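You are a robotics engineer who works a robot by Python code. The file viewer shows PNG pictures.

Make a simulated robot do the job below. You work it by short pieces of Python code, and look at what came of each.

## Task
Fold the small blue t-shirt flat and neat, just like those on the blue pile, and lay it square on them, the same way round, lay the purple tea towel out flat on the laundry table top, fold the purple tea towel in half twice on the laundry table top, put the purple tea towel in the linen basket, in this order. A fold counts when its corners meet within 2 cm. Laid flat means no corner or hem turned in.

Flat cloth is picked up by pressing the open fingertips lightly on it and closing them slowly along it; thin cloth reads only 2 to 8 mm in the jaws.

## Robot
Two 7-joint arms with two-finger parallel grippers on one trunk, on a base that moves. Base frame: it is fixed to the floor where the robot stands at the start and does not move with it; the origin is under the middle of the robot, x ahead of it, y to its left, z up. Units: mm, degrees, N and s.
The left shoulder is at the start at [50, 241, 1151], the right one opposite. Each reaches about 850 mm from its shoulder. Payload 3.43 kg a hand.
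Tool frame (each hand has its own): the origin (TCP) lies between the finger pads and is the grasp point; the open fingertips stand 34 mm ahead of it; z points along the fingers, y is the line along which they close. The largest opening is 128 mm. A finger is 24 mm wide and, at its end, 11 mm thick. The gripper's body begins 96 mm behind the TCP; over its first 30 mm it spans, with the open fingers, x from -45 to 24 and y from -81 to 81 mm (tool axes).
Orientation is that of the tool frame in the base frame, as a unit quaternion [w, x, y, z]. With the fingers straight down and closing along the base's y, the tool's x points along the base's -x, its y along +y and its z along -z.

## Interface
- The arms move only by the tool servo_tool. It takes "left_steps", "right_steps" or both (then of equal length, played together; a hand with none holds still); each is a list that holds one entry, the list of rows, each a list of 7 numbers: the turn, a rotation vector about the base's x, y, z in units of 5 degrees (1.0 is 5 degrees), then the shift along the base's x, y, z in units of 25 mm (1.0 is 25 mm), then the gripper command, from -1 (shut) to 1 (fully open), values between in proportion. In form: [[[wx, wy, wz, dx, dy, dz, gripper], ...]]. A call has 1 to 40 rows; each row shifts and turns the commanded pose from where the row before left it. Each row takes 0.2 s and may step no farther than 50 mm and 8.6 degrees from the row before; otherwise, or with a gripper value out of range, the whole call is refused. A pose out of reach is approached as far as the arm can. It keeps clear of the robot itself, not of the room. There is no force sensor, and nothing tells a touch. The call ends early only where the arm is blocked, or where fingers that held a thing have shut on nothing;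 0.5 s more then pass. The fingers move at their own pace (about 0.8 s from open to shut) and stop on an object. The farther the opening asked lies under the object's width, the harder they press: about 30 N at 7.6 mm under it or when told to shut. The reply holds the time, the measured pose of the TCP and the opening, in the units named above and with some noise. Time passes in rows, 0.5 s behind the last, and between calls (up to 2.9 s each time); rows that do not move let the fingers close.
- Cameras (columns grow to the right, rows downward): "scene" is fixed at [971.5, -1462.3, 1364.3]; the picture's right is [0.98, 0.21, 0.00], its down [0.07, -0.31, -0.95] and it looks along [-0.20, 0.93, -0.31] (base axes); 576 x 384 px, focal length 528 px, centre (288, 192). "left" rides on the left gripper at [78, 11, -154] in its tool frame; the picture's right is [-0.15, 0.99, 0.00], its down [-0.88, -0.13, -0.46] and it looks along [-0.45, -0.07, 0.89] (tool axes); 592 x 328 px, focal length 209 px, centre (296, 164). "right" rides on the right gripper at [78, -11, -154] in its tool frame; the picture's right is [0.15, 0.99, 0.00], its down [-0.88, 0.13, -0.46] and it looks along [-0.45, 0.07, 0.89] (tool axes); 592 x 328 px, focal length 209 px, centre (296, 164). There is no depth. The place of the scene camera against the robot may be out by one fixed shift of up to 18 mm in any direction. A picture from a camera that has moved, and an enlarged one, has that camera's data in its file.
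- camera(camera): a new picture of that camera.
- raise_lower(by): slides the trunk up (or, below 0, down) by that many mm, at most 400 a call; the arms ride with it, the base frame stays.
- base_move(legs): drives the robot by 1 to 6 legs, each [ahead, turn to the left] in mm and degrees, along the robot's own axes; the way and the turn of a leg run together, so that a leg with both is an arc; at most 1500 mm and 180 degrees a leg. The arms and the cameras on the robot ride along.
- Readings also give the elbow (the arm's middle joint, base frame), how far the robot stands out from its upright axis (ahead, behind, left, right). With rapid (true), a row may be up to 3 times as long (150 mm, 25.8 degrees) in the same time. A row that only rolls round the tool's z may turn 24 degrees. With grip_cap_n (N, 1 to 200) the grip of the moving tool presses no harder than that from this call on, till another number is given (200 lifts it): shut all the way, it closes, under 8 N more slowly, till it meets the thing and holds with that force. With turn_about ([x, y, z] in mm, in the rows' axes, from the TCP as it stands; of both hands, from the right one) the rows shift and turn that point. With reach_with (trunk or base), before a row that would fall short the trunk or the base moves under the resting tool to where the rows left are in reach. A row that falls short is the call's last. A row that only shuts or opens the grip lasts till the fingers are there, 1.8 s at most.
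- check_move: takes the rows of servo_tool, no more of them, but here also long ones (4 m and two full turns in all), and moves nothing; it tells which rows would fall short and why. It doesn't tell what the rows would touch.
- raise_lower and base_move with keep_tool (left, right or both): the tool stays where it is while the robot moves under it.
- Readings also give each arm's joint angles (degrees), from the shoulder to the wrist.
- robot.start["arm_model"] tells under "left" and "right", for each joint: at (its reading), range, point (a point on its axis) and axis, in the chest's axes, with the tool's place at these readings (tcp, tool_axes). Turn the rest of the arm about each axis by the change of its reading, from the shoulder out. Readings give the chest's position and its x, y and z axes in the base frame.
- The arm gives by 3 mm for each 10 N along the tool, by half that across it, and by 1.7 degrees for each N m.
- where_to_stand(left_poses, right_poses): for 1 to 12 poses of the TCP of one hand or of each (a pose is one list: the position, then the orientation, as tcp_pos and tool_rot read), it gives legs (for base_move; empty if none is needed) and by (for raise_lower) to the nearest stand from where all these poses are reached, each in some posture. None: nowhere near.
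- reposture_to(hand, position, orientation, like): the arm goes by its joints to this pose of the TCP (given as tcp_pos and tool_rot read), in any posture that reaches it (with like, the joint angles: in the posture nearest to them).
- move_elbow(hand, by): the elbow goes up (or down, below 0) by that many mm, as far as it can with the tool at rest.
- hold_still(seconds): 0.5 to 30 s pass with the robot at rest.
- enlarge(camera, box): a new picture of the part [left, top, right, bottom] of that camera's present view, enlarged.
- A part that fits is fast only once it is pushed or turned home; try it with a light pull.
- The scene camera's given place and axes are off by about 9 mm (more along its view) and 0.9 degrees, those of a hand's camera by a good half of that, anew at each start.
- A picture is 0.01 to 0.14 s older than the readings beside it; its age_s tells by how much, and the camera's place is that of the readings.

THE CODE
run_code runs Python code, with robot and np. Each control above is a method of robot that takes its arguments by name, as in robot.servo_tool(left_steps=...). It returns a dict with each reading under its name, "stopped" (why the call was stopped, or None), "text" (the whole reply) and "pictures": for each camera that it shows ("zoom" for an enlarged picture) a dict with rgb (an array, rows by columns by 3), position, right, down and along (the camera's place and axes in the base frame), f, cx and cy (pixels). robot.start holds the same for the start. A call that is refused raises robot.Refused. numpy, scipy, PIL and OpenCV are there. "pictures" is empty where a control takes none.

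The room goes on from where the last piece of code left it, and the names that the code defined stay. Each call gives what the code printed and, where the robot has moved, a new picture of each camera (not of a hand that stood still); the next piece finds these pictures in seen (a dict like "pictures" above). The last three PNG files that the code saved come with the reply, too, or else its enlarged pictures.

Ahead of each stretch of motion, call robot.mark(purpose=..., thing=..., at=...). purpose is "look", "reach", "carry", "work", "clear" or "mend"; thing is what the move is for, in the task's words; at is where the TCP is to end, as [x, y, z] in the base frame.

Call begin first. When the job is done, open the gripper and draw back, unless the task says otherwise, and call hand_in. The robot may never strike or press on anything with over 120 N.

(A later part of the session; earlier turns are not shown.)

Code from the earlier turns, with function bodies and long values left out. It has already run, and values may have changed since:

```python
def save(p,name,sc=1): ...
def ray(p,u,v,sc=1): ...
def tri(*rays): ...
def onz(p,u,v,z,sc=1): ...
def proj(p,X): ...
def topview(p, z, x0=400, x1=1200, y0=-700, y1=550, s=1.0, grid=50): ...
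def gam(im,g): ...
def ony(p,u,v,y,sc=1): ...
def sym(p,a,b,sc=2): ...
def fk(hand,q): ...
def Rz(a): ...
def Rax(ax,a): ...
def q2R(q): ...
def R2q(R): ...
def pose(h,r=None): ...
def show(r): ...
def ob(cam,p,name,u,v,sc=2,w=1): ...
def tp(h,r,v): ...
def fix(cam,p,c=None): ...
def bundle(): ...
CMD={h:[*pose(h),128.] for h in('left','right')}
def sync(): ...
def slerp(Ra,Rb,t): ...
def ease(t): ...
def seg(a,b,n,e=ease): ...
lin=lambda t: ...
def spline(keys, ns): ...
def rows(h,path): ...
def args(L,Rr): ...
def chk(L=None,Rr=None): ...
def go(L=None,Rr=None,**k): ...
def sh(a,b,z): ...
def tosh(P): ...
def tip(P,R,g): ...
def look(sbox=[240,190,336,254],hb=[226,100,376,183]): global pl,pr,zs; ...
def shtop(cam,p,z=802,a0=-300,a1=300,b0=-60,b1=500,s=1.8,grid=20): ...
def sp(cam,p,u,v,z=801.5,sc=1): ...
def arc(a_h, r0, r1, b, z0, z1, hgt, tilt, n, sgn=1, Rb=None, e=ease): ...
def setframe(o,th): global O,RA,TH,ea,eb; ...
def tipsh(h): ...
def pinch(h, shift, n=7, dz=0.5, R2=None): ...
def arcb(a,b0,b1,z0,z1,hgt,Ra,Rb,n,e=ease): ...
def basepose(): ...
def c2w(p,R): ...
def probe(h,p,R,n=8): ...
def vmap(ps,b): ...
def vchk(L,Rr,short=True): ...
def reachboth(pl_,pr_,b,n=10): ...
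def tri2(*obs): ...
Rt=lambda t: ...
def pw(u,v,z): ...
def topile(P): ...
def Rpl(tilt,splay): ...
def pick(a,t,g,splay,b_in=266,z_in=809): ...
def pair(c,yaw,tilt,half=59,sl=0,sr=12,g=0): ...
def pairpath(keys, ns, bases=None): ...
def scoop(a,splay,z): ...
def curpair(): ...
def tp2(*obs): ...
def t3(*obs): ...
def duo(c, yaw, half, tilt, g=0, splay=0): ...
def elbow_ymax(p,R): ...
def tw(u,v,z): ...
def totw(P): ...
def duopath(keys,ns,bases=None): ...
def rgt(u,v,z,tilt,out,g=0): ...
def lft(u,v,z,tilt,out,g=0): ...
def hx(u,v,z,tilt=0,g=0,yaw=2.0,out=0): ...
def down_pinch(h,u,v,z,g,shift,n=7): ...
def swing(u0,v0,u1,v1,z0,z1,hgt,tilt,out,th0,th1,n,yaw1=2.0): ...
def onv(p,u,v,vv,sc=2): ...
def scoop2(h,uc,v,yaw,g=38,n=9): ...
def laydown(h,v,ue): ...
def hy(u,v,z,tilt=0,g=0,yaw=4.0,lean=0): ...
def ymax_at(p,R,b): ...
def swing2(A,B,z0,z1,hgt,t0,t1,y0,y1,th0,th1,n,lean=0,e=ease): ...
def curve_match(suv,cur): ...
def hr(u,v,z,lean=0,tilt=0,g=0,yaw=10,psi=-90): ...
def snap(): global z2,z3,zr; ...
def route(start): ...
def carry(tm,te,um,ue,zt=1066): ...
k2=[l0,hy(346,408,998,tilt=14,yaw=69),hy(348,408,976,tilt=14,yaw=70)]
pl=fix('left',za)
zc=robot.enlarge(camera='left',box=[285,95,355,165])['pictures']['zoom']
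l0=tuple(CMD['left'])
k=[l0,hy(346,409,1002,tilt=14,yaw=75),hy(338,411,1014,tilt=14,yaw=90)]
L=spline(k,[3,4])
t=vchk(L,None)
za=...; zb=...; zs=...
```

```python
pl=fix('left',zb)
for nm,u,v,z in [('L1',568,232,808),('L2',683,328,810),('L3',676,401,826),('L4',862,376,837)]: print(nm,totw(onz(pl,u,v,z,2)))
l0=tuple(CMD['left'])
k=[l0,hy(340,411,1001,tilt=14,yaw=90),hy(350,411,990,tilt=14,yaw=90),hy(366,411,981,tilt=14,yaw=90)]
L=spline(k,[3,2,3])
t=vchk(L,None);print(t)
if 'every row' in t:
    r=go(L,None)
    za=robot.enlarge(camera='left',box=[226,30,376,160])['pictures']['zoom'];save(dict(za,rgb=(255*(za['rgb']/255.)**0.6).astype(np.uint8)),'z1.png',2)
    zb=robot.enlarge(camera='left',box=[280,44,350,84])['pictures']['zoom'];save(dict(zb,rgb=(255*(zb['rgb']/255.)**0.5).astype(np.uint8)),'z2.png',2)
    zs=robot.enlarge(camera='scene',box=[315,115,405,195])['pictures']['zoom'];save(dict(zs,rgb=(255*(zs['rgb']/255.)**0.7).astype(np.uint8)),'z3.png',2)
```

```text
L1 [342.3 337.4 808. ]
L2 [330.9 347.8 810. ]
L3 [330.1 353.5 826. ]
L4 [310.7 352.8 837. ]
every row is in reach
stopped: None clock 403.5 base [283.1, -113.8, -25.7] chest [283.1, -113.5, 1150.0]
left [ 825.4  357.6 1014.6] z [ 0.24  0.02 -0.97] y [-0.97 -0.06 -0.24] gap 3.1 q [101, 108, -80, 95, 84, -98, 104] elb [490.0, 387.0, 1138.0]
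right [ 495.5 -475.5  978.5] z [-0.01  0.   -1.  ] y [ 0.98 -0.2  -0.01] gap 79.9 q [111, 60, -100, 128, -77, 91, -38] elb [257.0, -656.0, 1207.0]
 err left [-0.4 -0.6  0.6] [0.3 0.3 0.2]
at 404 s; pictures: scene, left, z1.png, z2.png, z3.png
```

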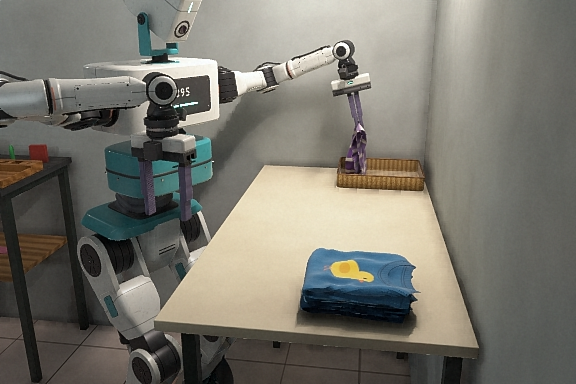

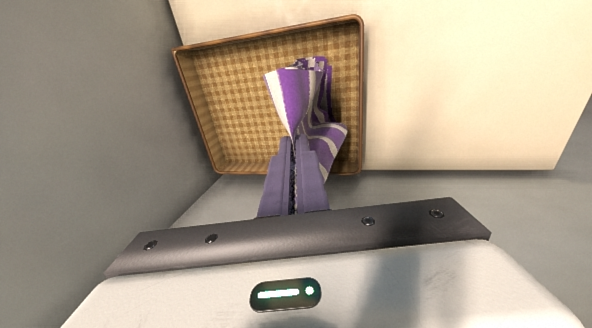

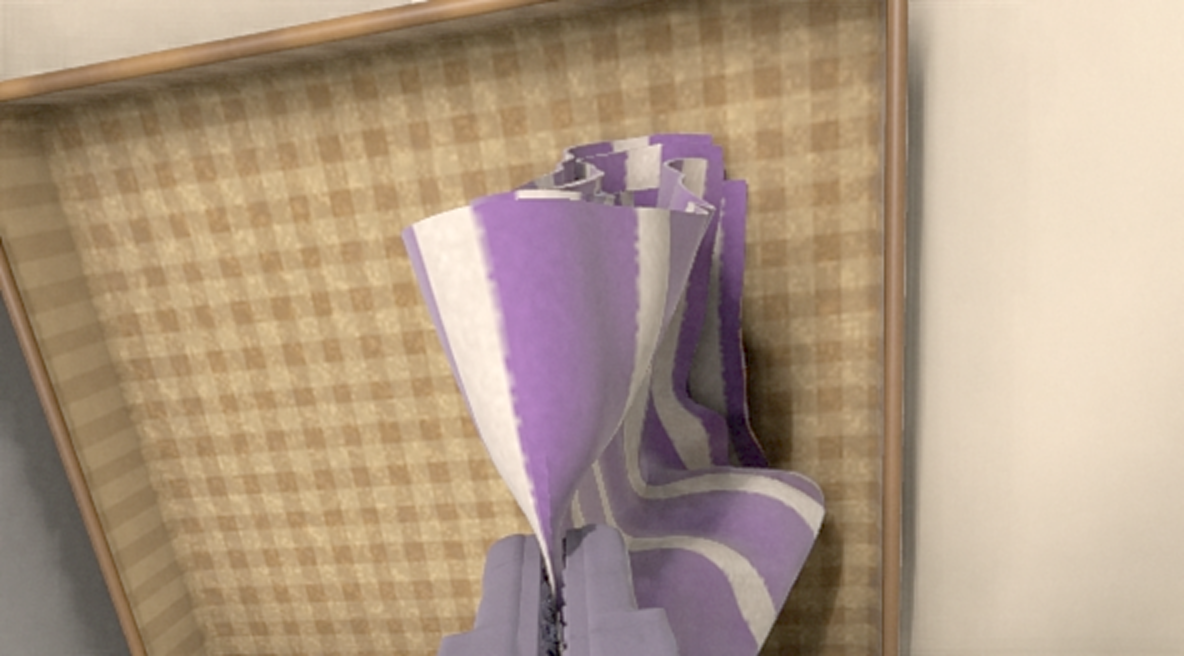

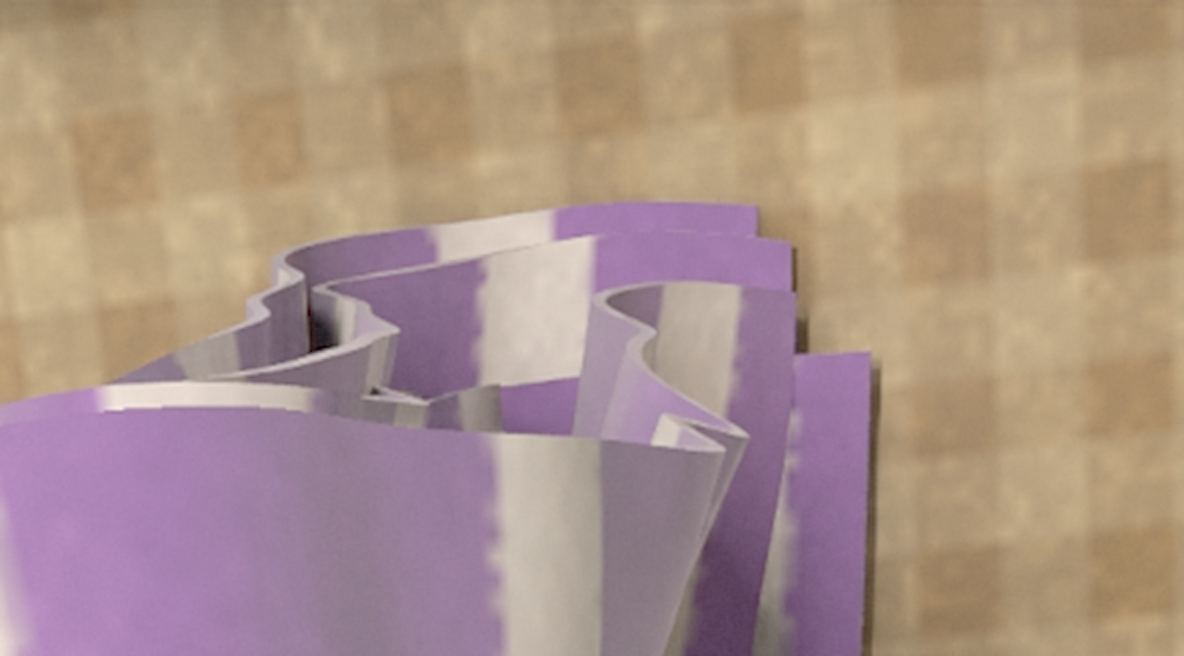

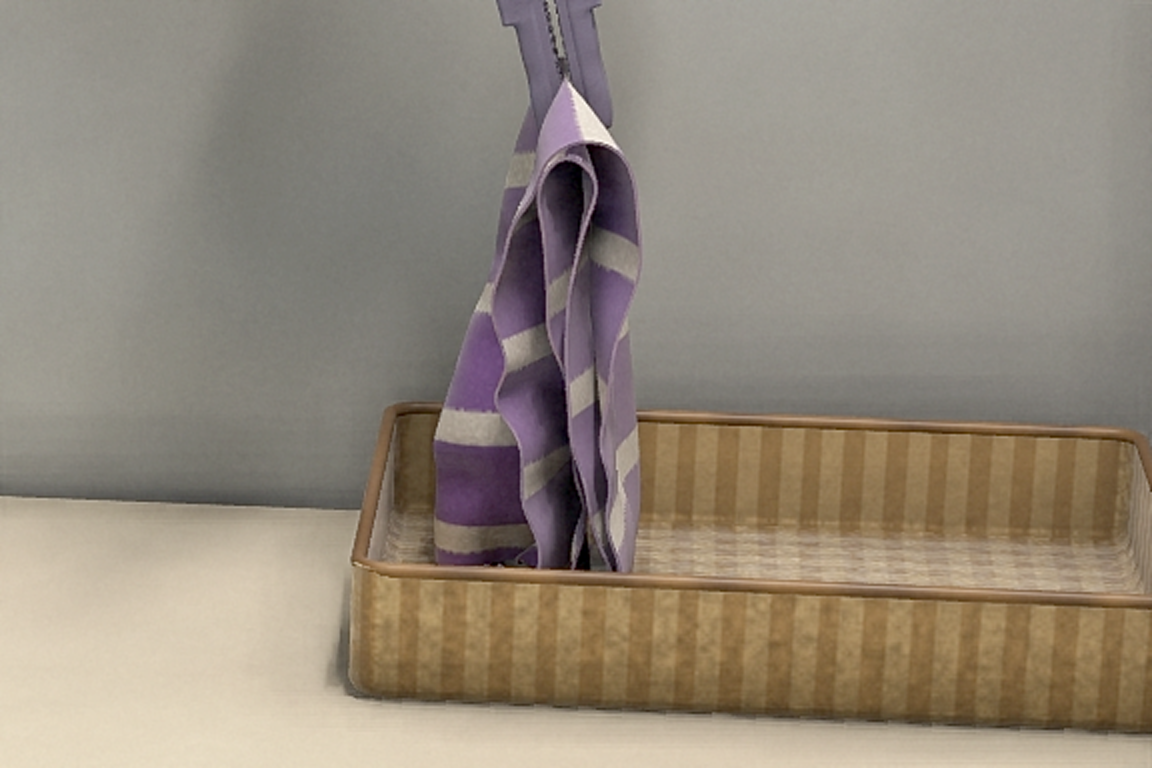

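```python
pl=fix('left',zb)
for nm,u,v,z in [('L1',757,206,802),('L2',791,243,804),('L3',870,352,806),('L4',795,293,808)]: print(nm,totw(onz(pl,u,v,z,2)))
l0=tuple(CMD['left'])
k=[l0,hy(377,410.5,980,tilt=14,yaw=90),hy(398,410,965,tilt=13,yaw=90)]
L=spline(k,[3,3])
t=vchk(L,None);print(t)
if 'every row' in t:
    r=go(L,None)
    za=robot.enlarge(camera='left',box=[246,30,396,160])['pictures']['zoom'];save(dict(za,rgb=(255*(za['rgb']/255.)**0.6).astype(np.uint8)),'z1.png',2)
    zb=robot.enlarge(camera='left',box=[295,44,365,84])['pictures']['zoom'];save(dict(zb,rgb=(255*(zb['rgb']/255.)**0.5).astype(np.uint8)),'z2.png',2)
    zs=robot.enlarge(camera='scene',box=[325,115,415,195])['pictures']['zoom'];save(dict(zs,rgb=(255*(zs['rgb']/255.)**0.7).astype(np.uint8)),'z3.png',2)
```

```text
L1 [347.4 337.2 802. ]
L2 [344.2 340.7 804. ]
L3 [337.1 350.9 806. ]
L4 [343.7 344.8 808. ]
every row is in reach
stopped: None clock 405.6 base [283.0, -113.8, -25.7] chest [283.0, -113.5, 1150.0]
left [858.3 359.5 999.1] z [ 0.22  0.02 -0.97] y [-0.97 -0.06 -0.23] gap 3.1 q [99, 103, -82, 87, 84, -94, 102] elb [518.0, 381.0, 1145.0]
right [ 495.5 -475.5  978.5] z [-0.01  0.   -1.  ] y [ 0.98 -0.2  -0.01] gap 79.9 q [111, 60, -100, 128, -77, 91, -38] elb [257.0, -656.0, 1207.0]
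 err left [-0.1  0.2  1. ] [0.2 0.  0.1]
at 406 s; pictures: scene, left, z1.png, z2.png, z3.png
```

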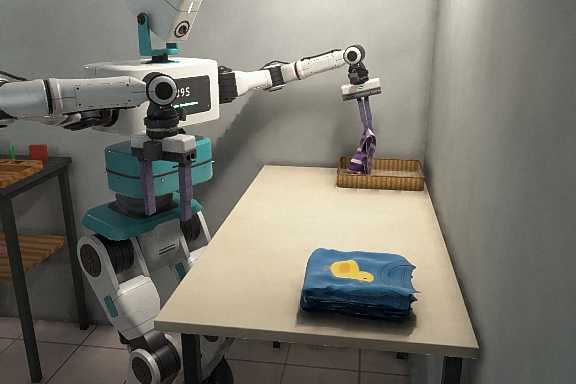

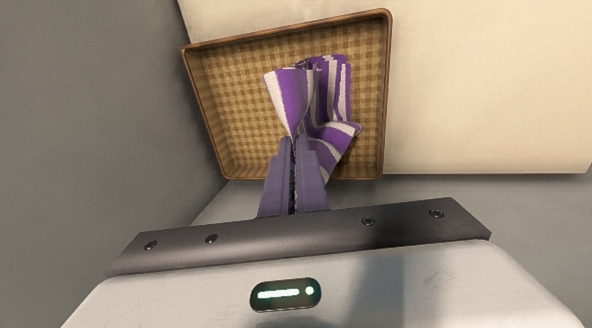

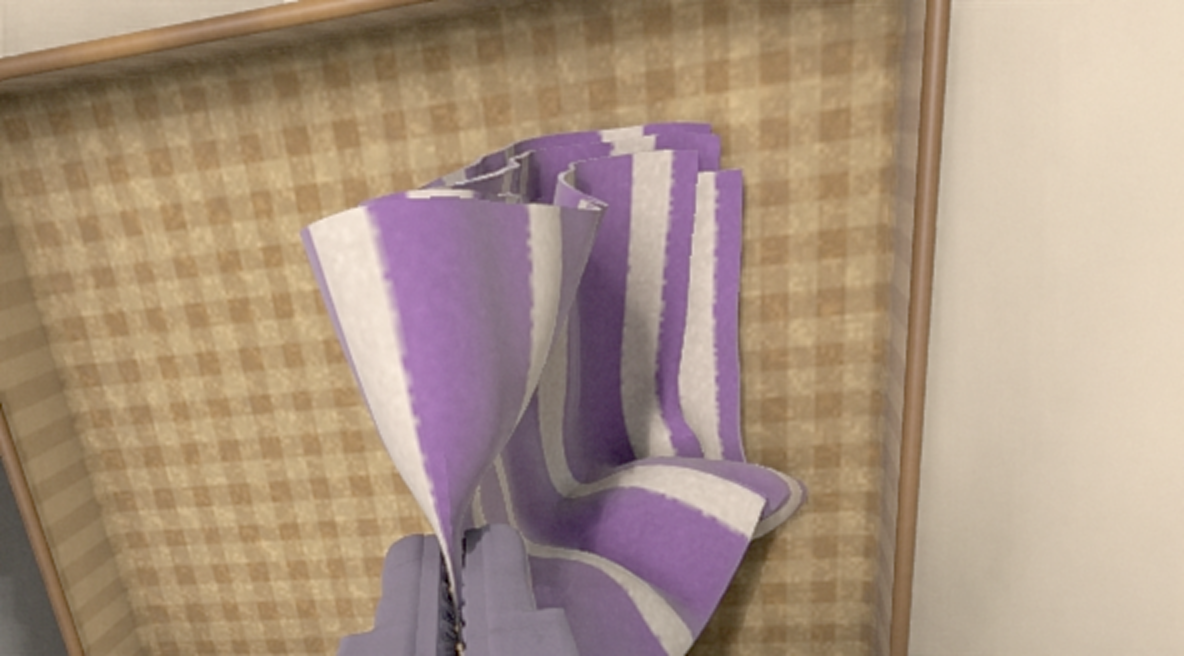

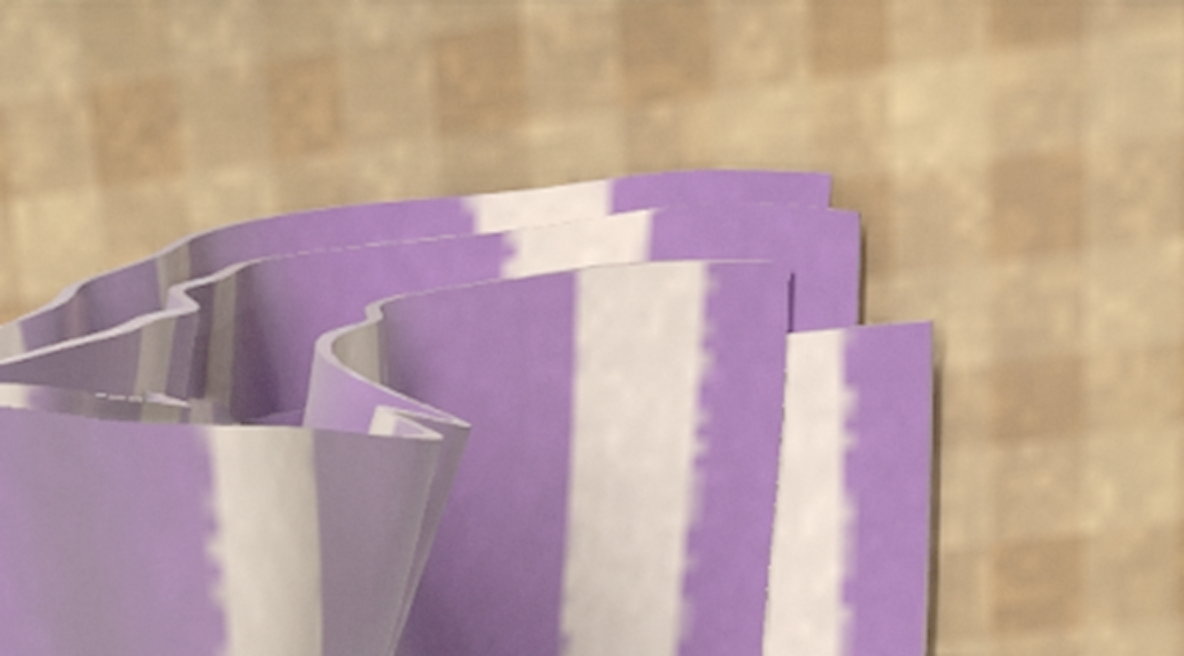

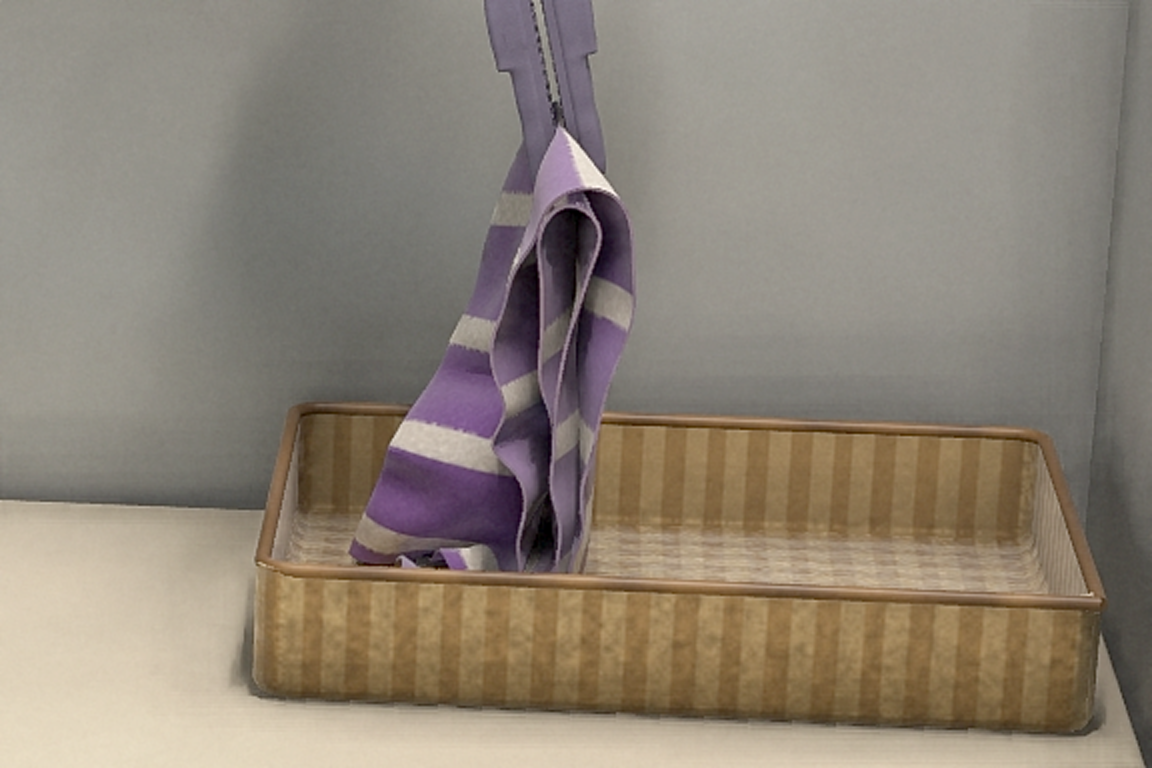

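```python
pl=fix('left',zb)
for nm,u,v,z in [('L1',831,175,802),('L2',860,212,804),('L3',932,321,806),('L4',794,262,808)]: print(nm,totw(onz(pl,u,v,z,2)))
l0=tuple(CMD['left'])
k=[l0,hy(435,410,930,tilt=12,yaw=90),hy(484,410,877,tilt=10,yaw=90),hy(511,410,838,tilt=9,yaw=90)]
L=spline(k,[3,4,4])
t=vchk(L,None);print(t)
if 'every row' in t:
    r=go(L,None)
    za=robot.enlarge(camera='left',box=[246,20,486,200])['pictures']['zoom'];save(dict(za,rgb=(255*(za['rgb']/255.)**0.6).astype(np.uint8)),'z1.png',2)
    zs=robot.enlarge(camera='scene',box=[330,135,435,200])['pictures']['zoom'];save(dict(zs,rgb=(255*(zs['rgb']/255.)**0.7).astype(np.uint8)),'z3.png',2)
```

```text
L1 [347.4 337.2 802. ]
L2 [345.  340.4 804. ]
L3 [338.9 349.9 806. ]
L4 [350.7 343.5 808. ]
every row is in reach
stopped: None clock 408.7 base [283.0, -113.8, -25.7] chest [282.9, -113.5, 1150.0]
left [973.5 366.1 872.3] z [ 0.15  0.01 -0.99] y [-0.99 -0.07 -0.15] gap 3.1 q [84, 76, -92, 44, 95, -74, 87] elb [644.0, 310.0, 1139.0]
right [ 495.4 -475.4  978.6] z [-0.01  0.   -1.  ] y [ 0.98 -0.2  -0.01] gap 79.9 q [111, 60, -100, 128, -77, 91, -38] elb [257.0, -656.0, 1207.0]
 err left [ 0.  -0.7  0.7] [0.1 0.2 0.1]
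at 409 s; pictures: scene, left, z1.png, z3.png
```

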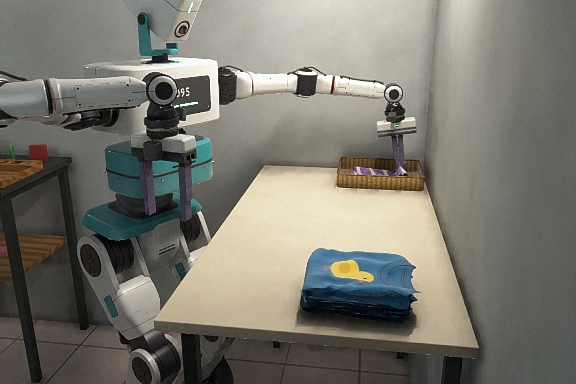

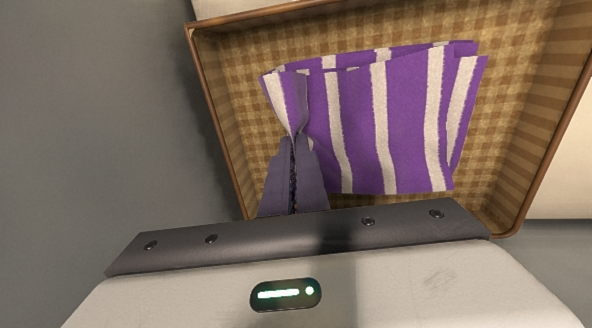

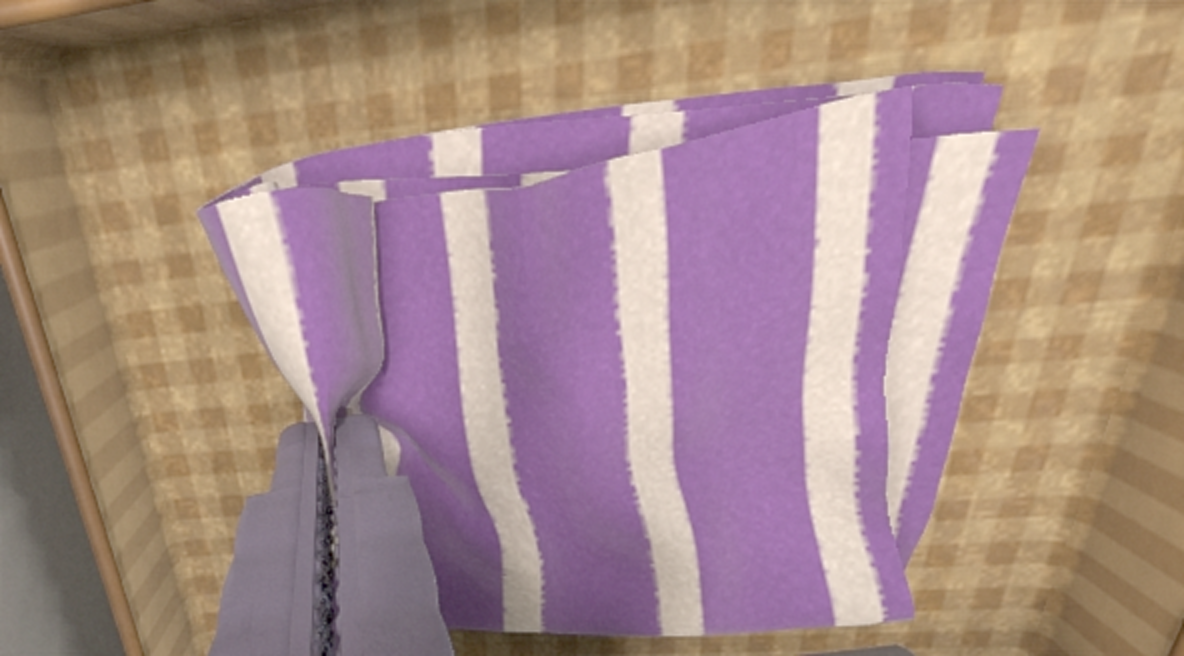

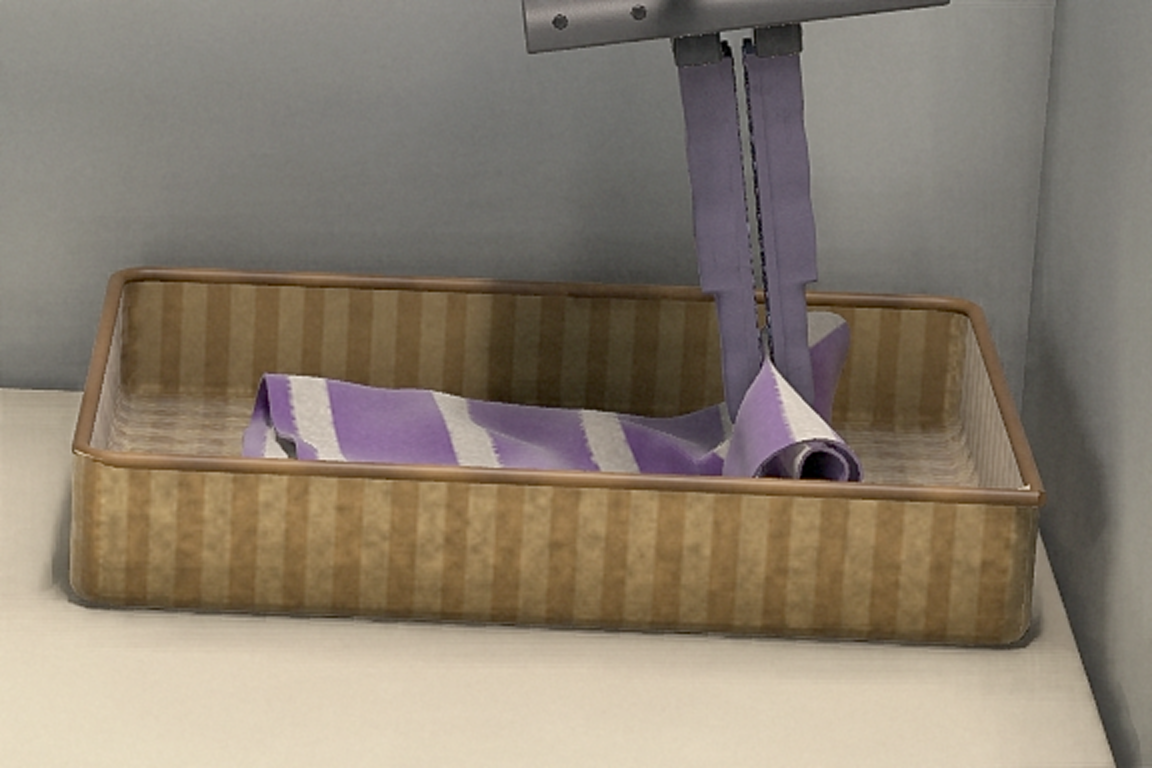

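```python
pl=fix('left',za)
for nm,u,v,z in [('L1',983,72,802),('L2',1002,86,805),('L3',1039,129,807),('L4',911,87,808),('top tube',914,617,825)]: print(nm,totw(onz(pl,u,v,z,2)))
l0=tuple(CMD['left'])
k=[l0,hy(468,410,882,tilt=10,yaw=90),hy(415,410,937,tilt=12,yaw=90),hy(374,410,978,tilt=14,yaw=90),hy(359,410,999,tilt=14,yaw=90)]
L=spline(k,[3,3,3,3])
t=vchk(L,None);print(t)
if 'every row' in t:
    robot.mark(purpose='mend',thing='purple tea towel',at=hy(497,410,815,tilt=8,yaw=90)[0].round().tolist())
    r=go(L,None)
    zb=robot.enlarge(camera='left',box=[280,44,350,84])['pictures']['zoom'];save(dict(zb,rgb=(255*(zb['rgb']/255.)**0.5).astype(np.uint8)),'z2.png',2)
    zs=robot.enlarge(camera='scene',box=[315,115,405,195])['pictures']['zoom'];save(dict(zs,rgb=(255*(zs['rgb']/255.)**0.7).astype(np.uint8)),'z3.png',2)
```

```text
L1 [347.9 337.2 802. ]
L2 [344.8 340.6 805. ]
L3 [335.9 350.8 807. ]
L4 [365.7 337.9 808. ]
top tube [347.1 476.9 825. ]
every row is in reach
stopped: None clock 411.4 base [283.1, -113.8, -25.7] chest [283.2, -113.5, 1149.0]
left [ 818.6  356.3 1033.1] z [ 0.24  0.02 -0.97] y [-0.97 -0.06 -0.24] gap 3.1 q [99, 108, -75, 95, 86, -100, 104] elb [489.0, 388.0, 1142.0]
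right [ 495.5 -475.5  978.5] z [-0.01  0.   -1.  ] y [ 0.98 -0.2  -0.01] gap 79.9 q [110, 60, -99, 127, -77, 91, -38] elb [257.0, -657.0, 1205.0]
 err left [-0.3 -0.5  1.1] [ 0.   0.2 -0. ]
at 412 s; pictures: scene, left, z2.png, z3.png
```

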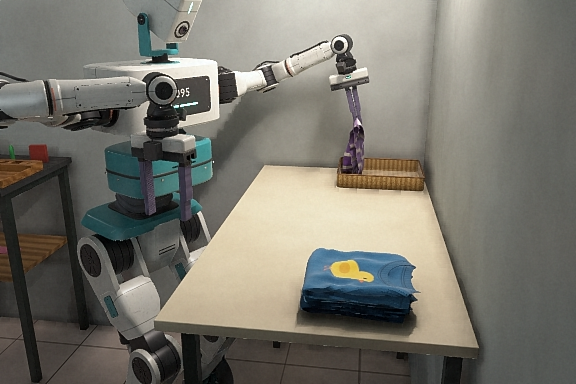

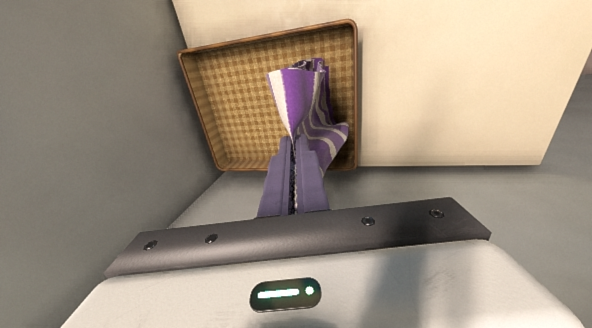

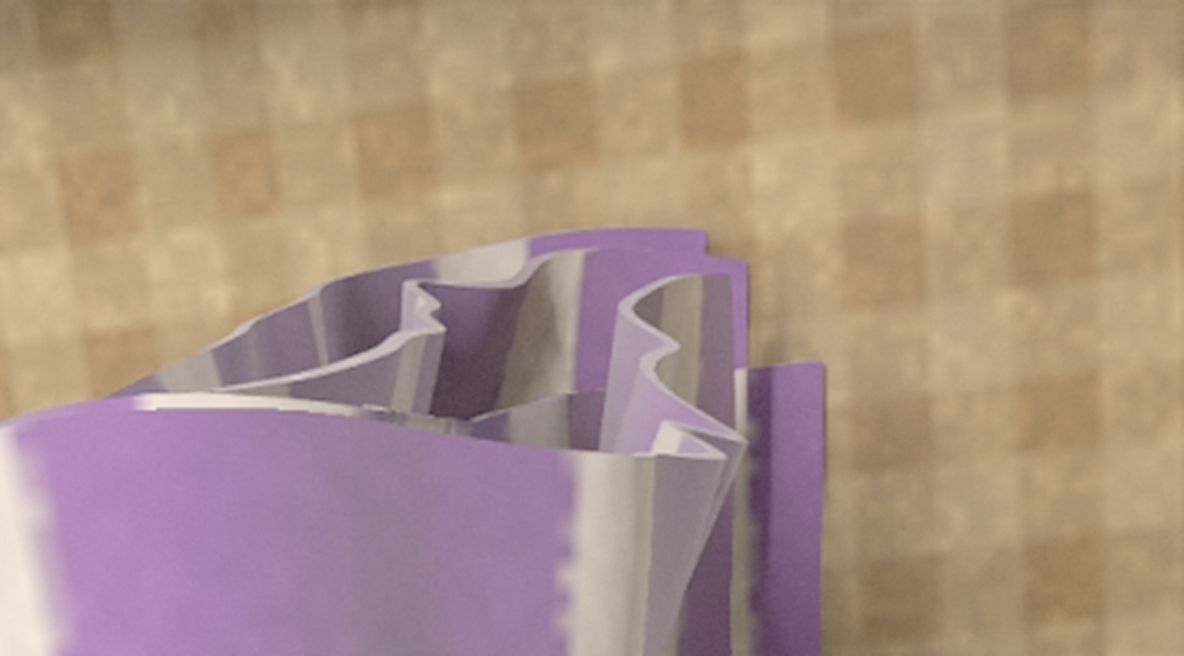

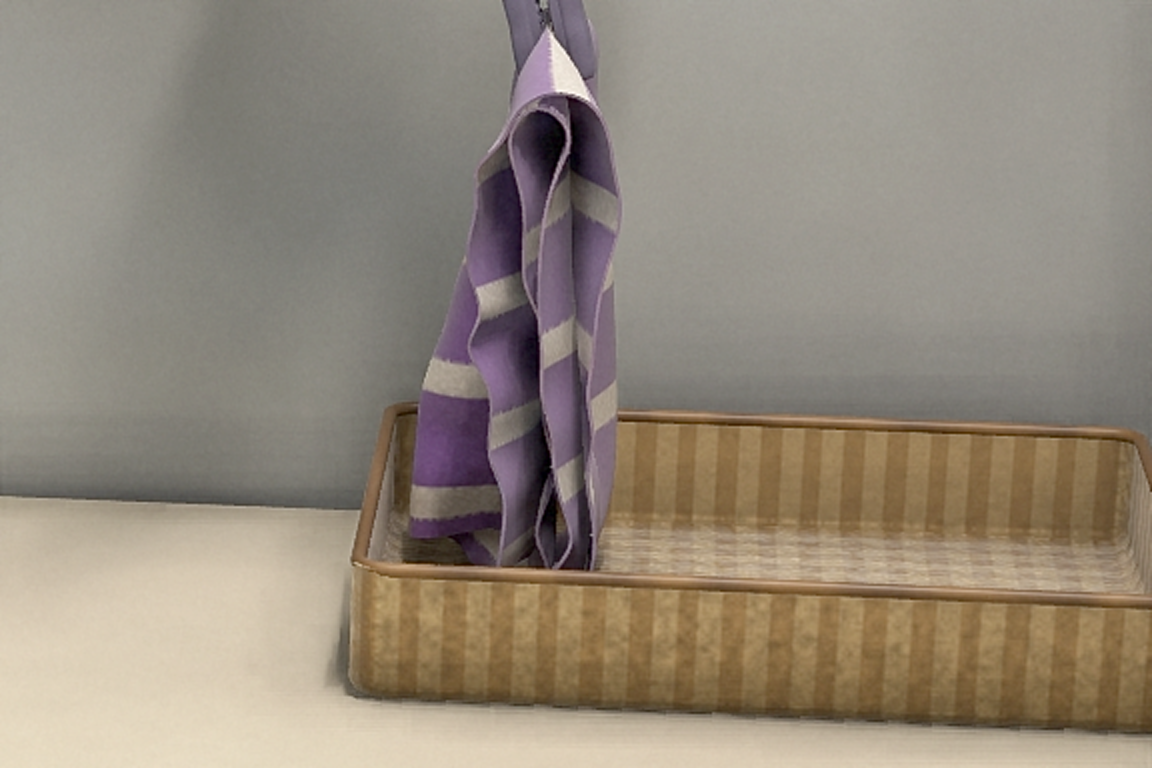

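```python
pl=fix('left',zb)
for nm,u,v,z in [('L1',706,231,802),('L2',747,263,804),('L3',822,362,805),('L4',728,274,823)]: print(nm,totw(onz(pl,u,v,z,2)))
l0=tuple(CMD['left'])
k=[l0,hy(362,409,1003,tilt=14,yaw=90),hy(368,409,1003,tilt=14,yaw=90)]
L=spline(k,[2,2])
r=go(L,None)
zb=robot.enlarge(camera='left',box=[280,44,350,84])['pictures']['zoom'];save(dict(zb,rgb=(255*(zb['rgb']/255.)**0.5).astype(np.uint8)),'z2.png',2)
```

```text
L1 [347.  336.7 802. ]
L2 [342.9 340.1 804. ]
L3 [336.  349.9 805. ]
L4 [342.7 340.3 823. ]
stopped: None clock 413.5 base [283.0, -113.8, -25.7] chest [283.2, -113.5, 1149.0]
left [ 828.2  356.  1037.1] z [ 0.24  0.02 -0.97] y [-0.97 -0.06 -0.24] gap 3.1 q [99, 107, -74, 93, 85, -101, 104] elb [500.0, 386.0, 1144.0]
right [ 495.5 -475.5  978.5] z [-0.01  0.   -1.  ] y [ 0.98 -0.2  -0.01] gap 79.9 q [110, 60, -99, 127, -77, 91, -38] elb [257.0, -657.0, 1205.0]
 err left [ 0.3 -0.4  1.1] [ 0.   0.2 -0. ]
at 414 s; pictures: scene, left, z2.png
```

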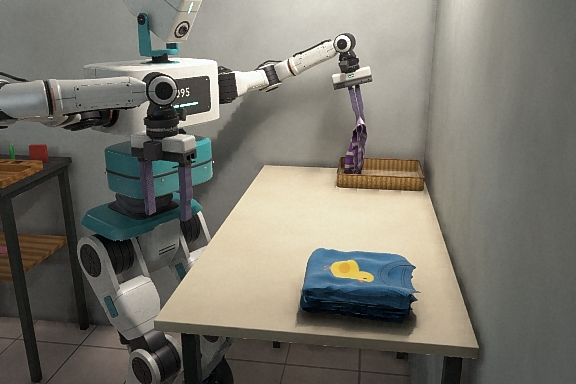

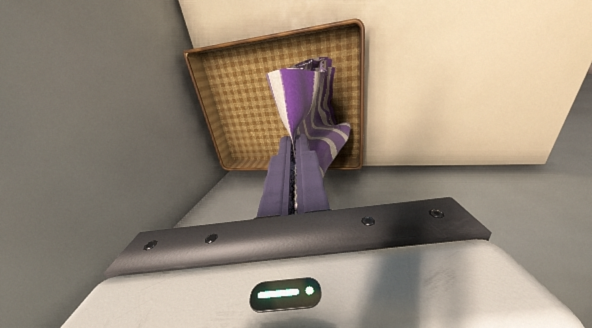

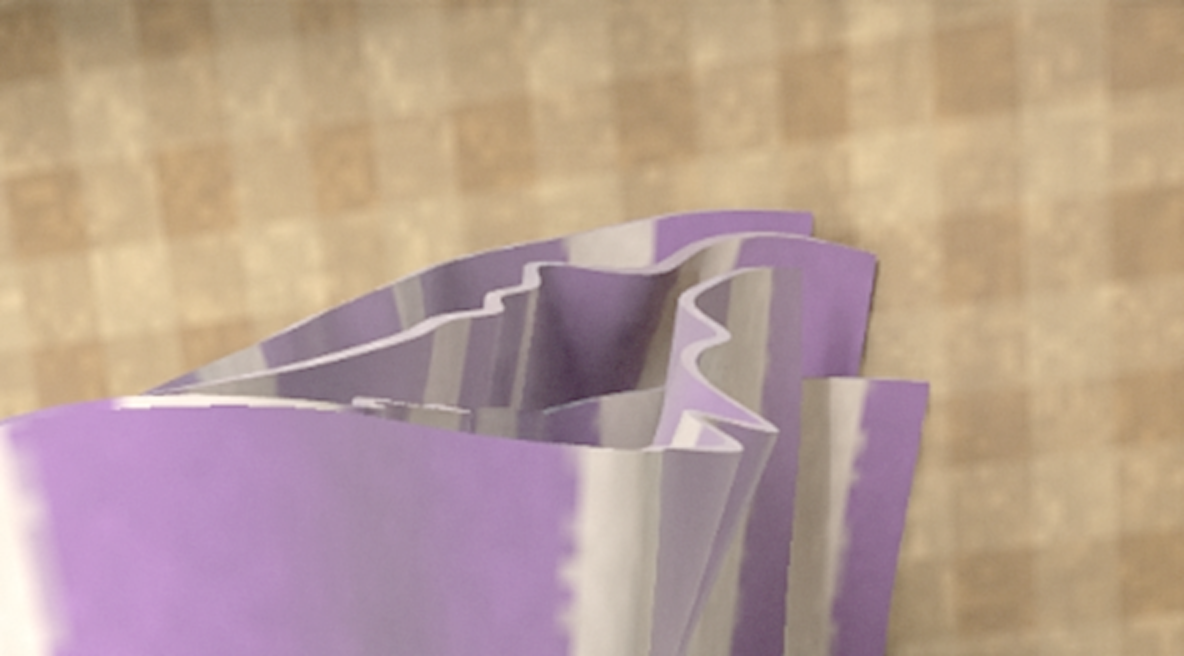

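```python
pl=fix('left',zb)
for nm,u,v,z in [('L1',813,213,802),('L2',877,256,804),('L2',877,256,810),('L3',929,382,805),('L3',929,382,815),('L4',803,267,827)]: print(nm,totw(onz(pl,u,v,z,2)))
zs=robot.enlarge(camera='scene',box=[338,140,380,180])['pictures']['zoom'];save(dict(zs,rgb=(255*(zs['rgb']/255.)**0.55).astype(np.uint8)),'z3.png',2)
za=robot.enlarge(camera='left',box=[285,50,365,150])['pictures']['zoom'];save(dict(za,rgb=(255*(za['rgb']/255.)**0.5).astype(np.uint8)),'z1.png',2)
```

```text
L1 [346.3 335.8 802. ]
L2 [340.  340.5 804. ]
L2 [339.6 340.3 810. ]
L3 [335.4 352.5 805. ]
L3 [334.8 351.9 815. ]
L4 [345.2 339.8 827. ]
at 414 s; pictures: z3.png, z1.png
```

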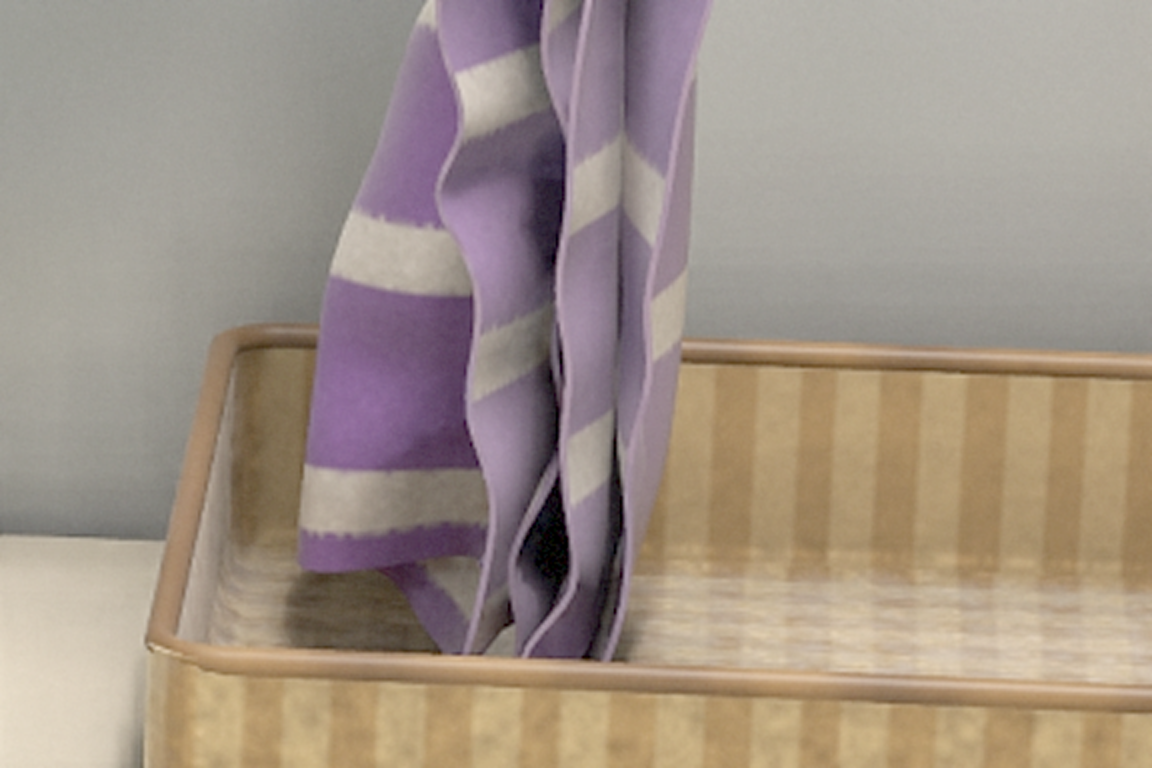

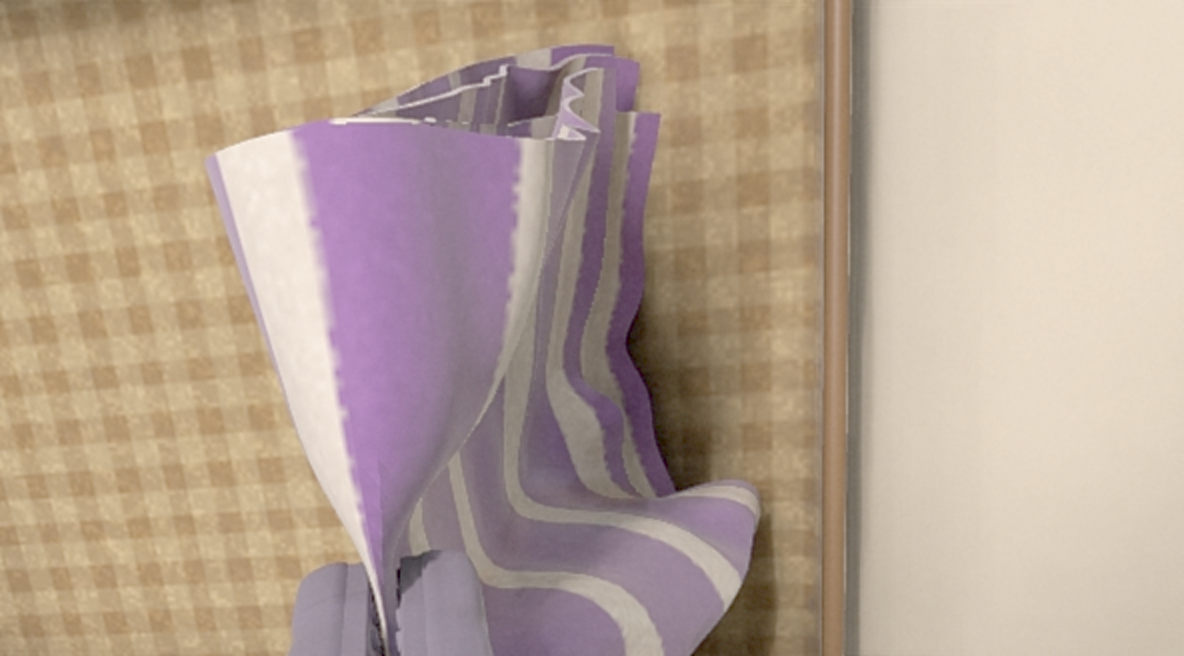

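```python
l0=tuple(CMD['left'])
k=[l0,hy(365,409,982,tilt=14,yaw=90),hy(386,409,961,tilt=13,yaw=90),hy(412,409,928,tilt=12,yaw=90)]
L=spline(k,[3,3,3])
t=vchk(L,None);print(t)
if 'every row' in t:
    robot.mark(purpose='carry',thing='purple tea towel',at=hy(505,410,815,tilt=8,yaw=90)[0].round().tolist())
    r=go(L,None)
    za=robot.enlarge(camera='left',box=[246,30,416,170])['pictures']['zoom'];save(dict(za,rgb=(255*(za['rgb']/255.)**0.6).astype(np.uint8)),'z1.png',2)
    zs=robot.enlarge(camera='scene',box=[330,125,420,195])['pictures']['zoom'];save(dict(zs,rgb=(255*(zs['rgb']/255.)**0.7).astype(np.uint8)),'z3.png',2)
```

```text
every row is in reach
stopped: None clock 416.0 base [283.1, -113.8, -25.7] chest [283.3, -113.5, 1147.6]
left [873.5 358.8 962.1] z [ 0.2   0.01 -0.98] y [-0.98 -0.07 -0.2 ] gap 3.1 q [95, 101, -85, 84, 86, -88, 102] elb [530.0, 378.0, 1146.0]
right [ 495.7 -475.4  978.5] z [-0.01  0.   -1.  ] y [ 0.98 -0.2  -0.01] gap 79.9 q [110, 60, -99, 127, -76, 91, -38] elb [257.0, -656.0, 1204.0]
 err left [ 0.5 -0.5  0.8] [-0.1  0.3  0.2]
at 417 s; pictures: scene, left, z1.png, z3.png
```

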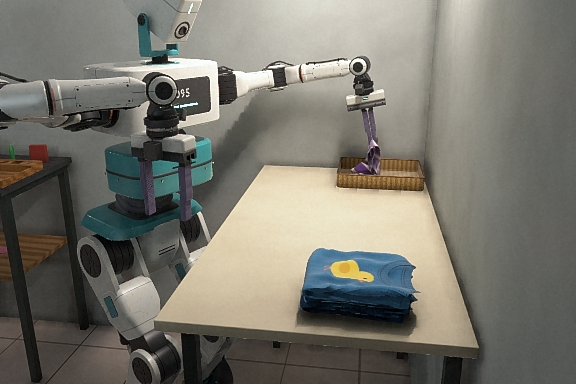

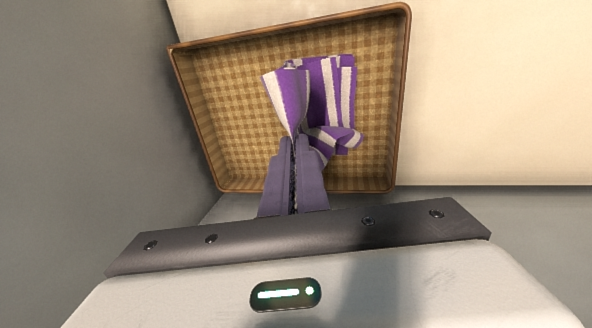

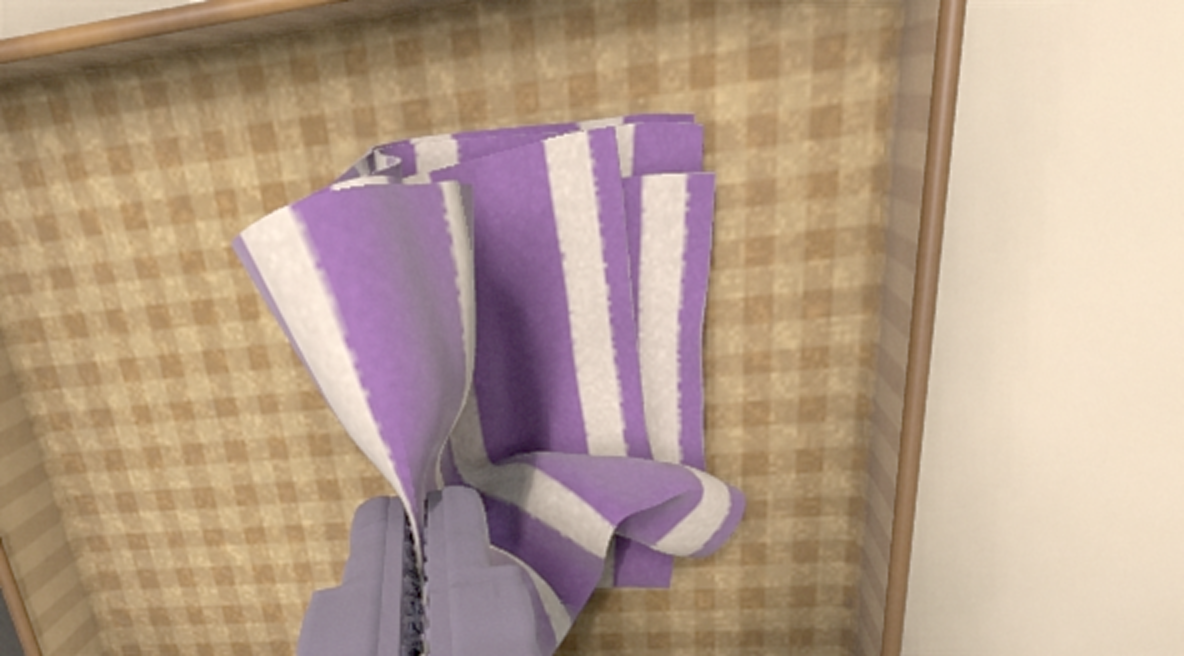

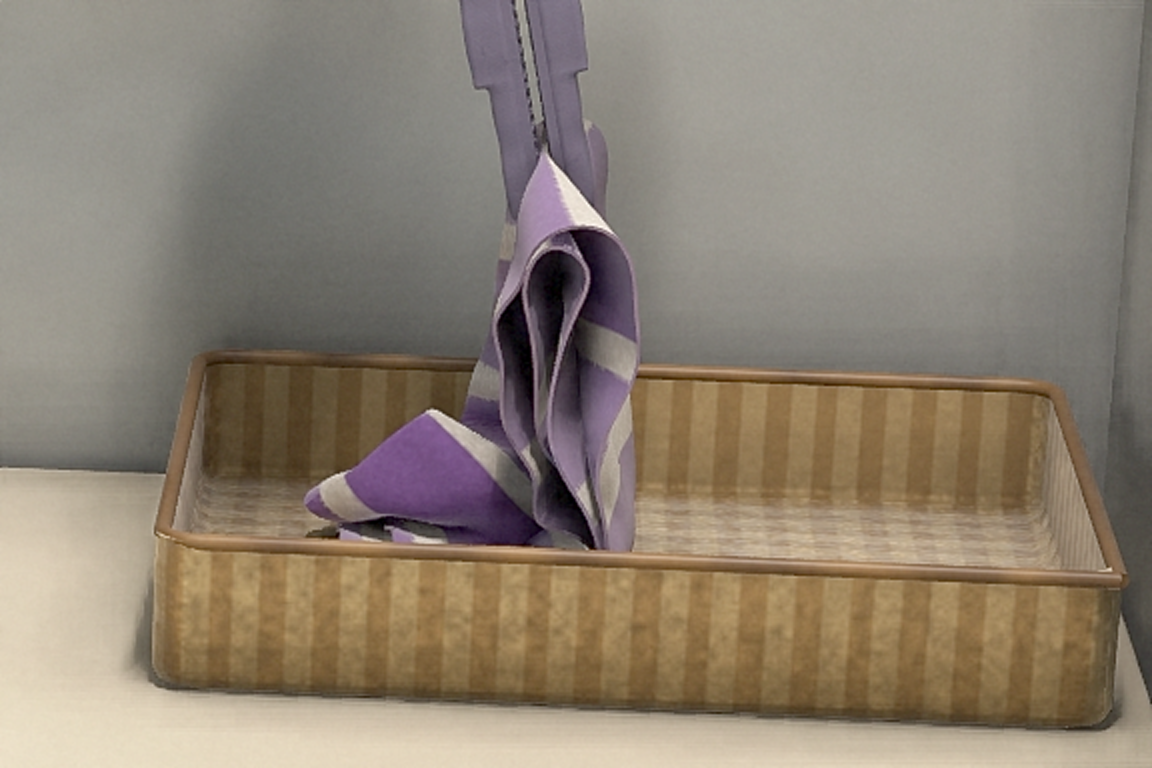

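```python
l0=tuple(CMD['left'])
k=[l0,hy(448,409,918,tilt=11,yaw=90),hy(488,409,877,tilt=10,yaw=90),hy(515,409,838,tilt=9,yaw=90)]
L=spline(k,[3,3,4])
t=vchk(L,None);print(t)
if 'every row' in t:
    r=go(L,None)
    za=robot.enlarge(camera='left',box=[246,20,496,200])['pictures']['zoom'];save(dict(za,rgb=(255*(za['rgb']/255.)**0.6).astype(np.uint8)),'z1.png',2)
    zs=robot.enlarge(camera='scene',box=[330,135,435,200])['pictures']['zoom'];save(dict(zs,rgb=(255*(zs['rgb']/255.)**0.7).astype(np.uint8)),'z3.png',2)
```

```text
every row is in reach
stopped: None clock 419.5 base [283.1, -113.8, -25.7] chest [283.1, -113.5, 1150.2]
left [977.5 365.2 872.8] z [ 0.16  0.01 -0.99] y [-0.99 -0.06 -0.16] gap 3.1 q [86, 76, -96, 44, 97, -74, 87] elb [646.0, 307.0, 1142.0]
right [ 495.6 -475.4  978.6] z [-0.01  0.   -1.  ] y [ 0.98 -0.2  -0.01] gap 79.9 q [110, 60, -99, 128, -77, 91, -38] elb [257.0, -657.0, 1205.0]
 err left [-0.  -0.8  1.2] [ 0.1 -0.2 -0. ]
at 420 s; pictures: scene, left, z1.png, z3.png
```

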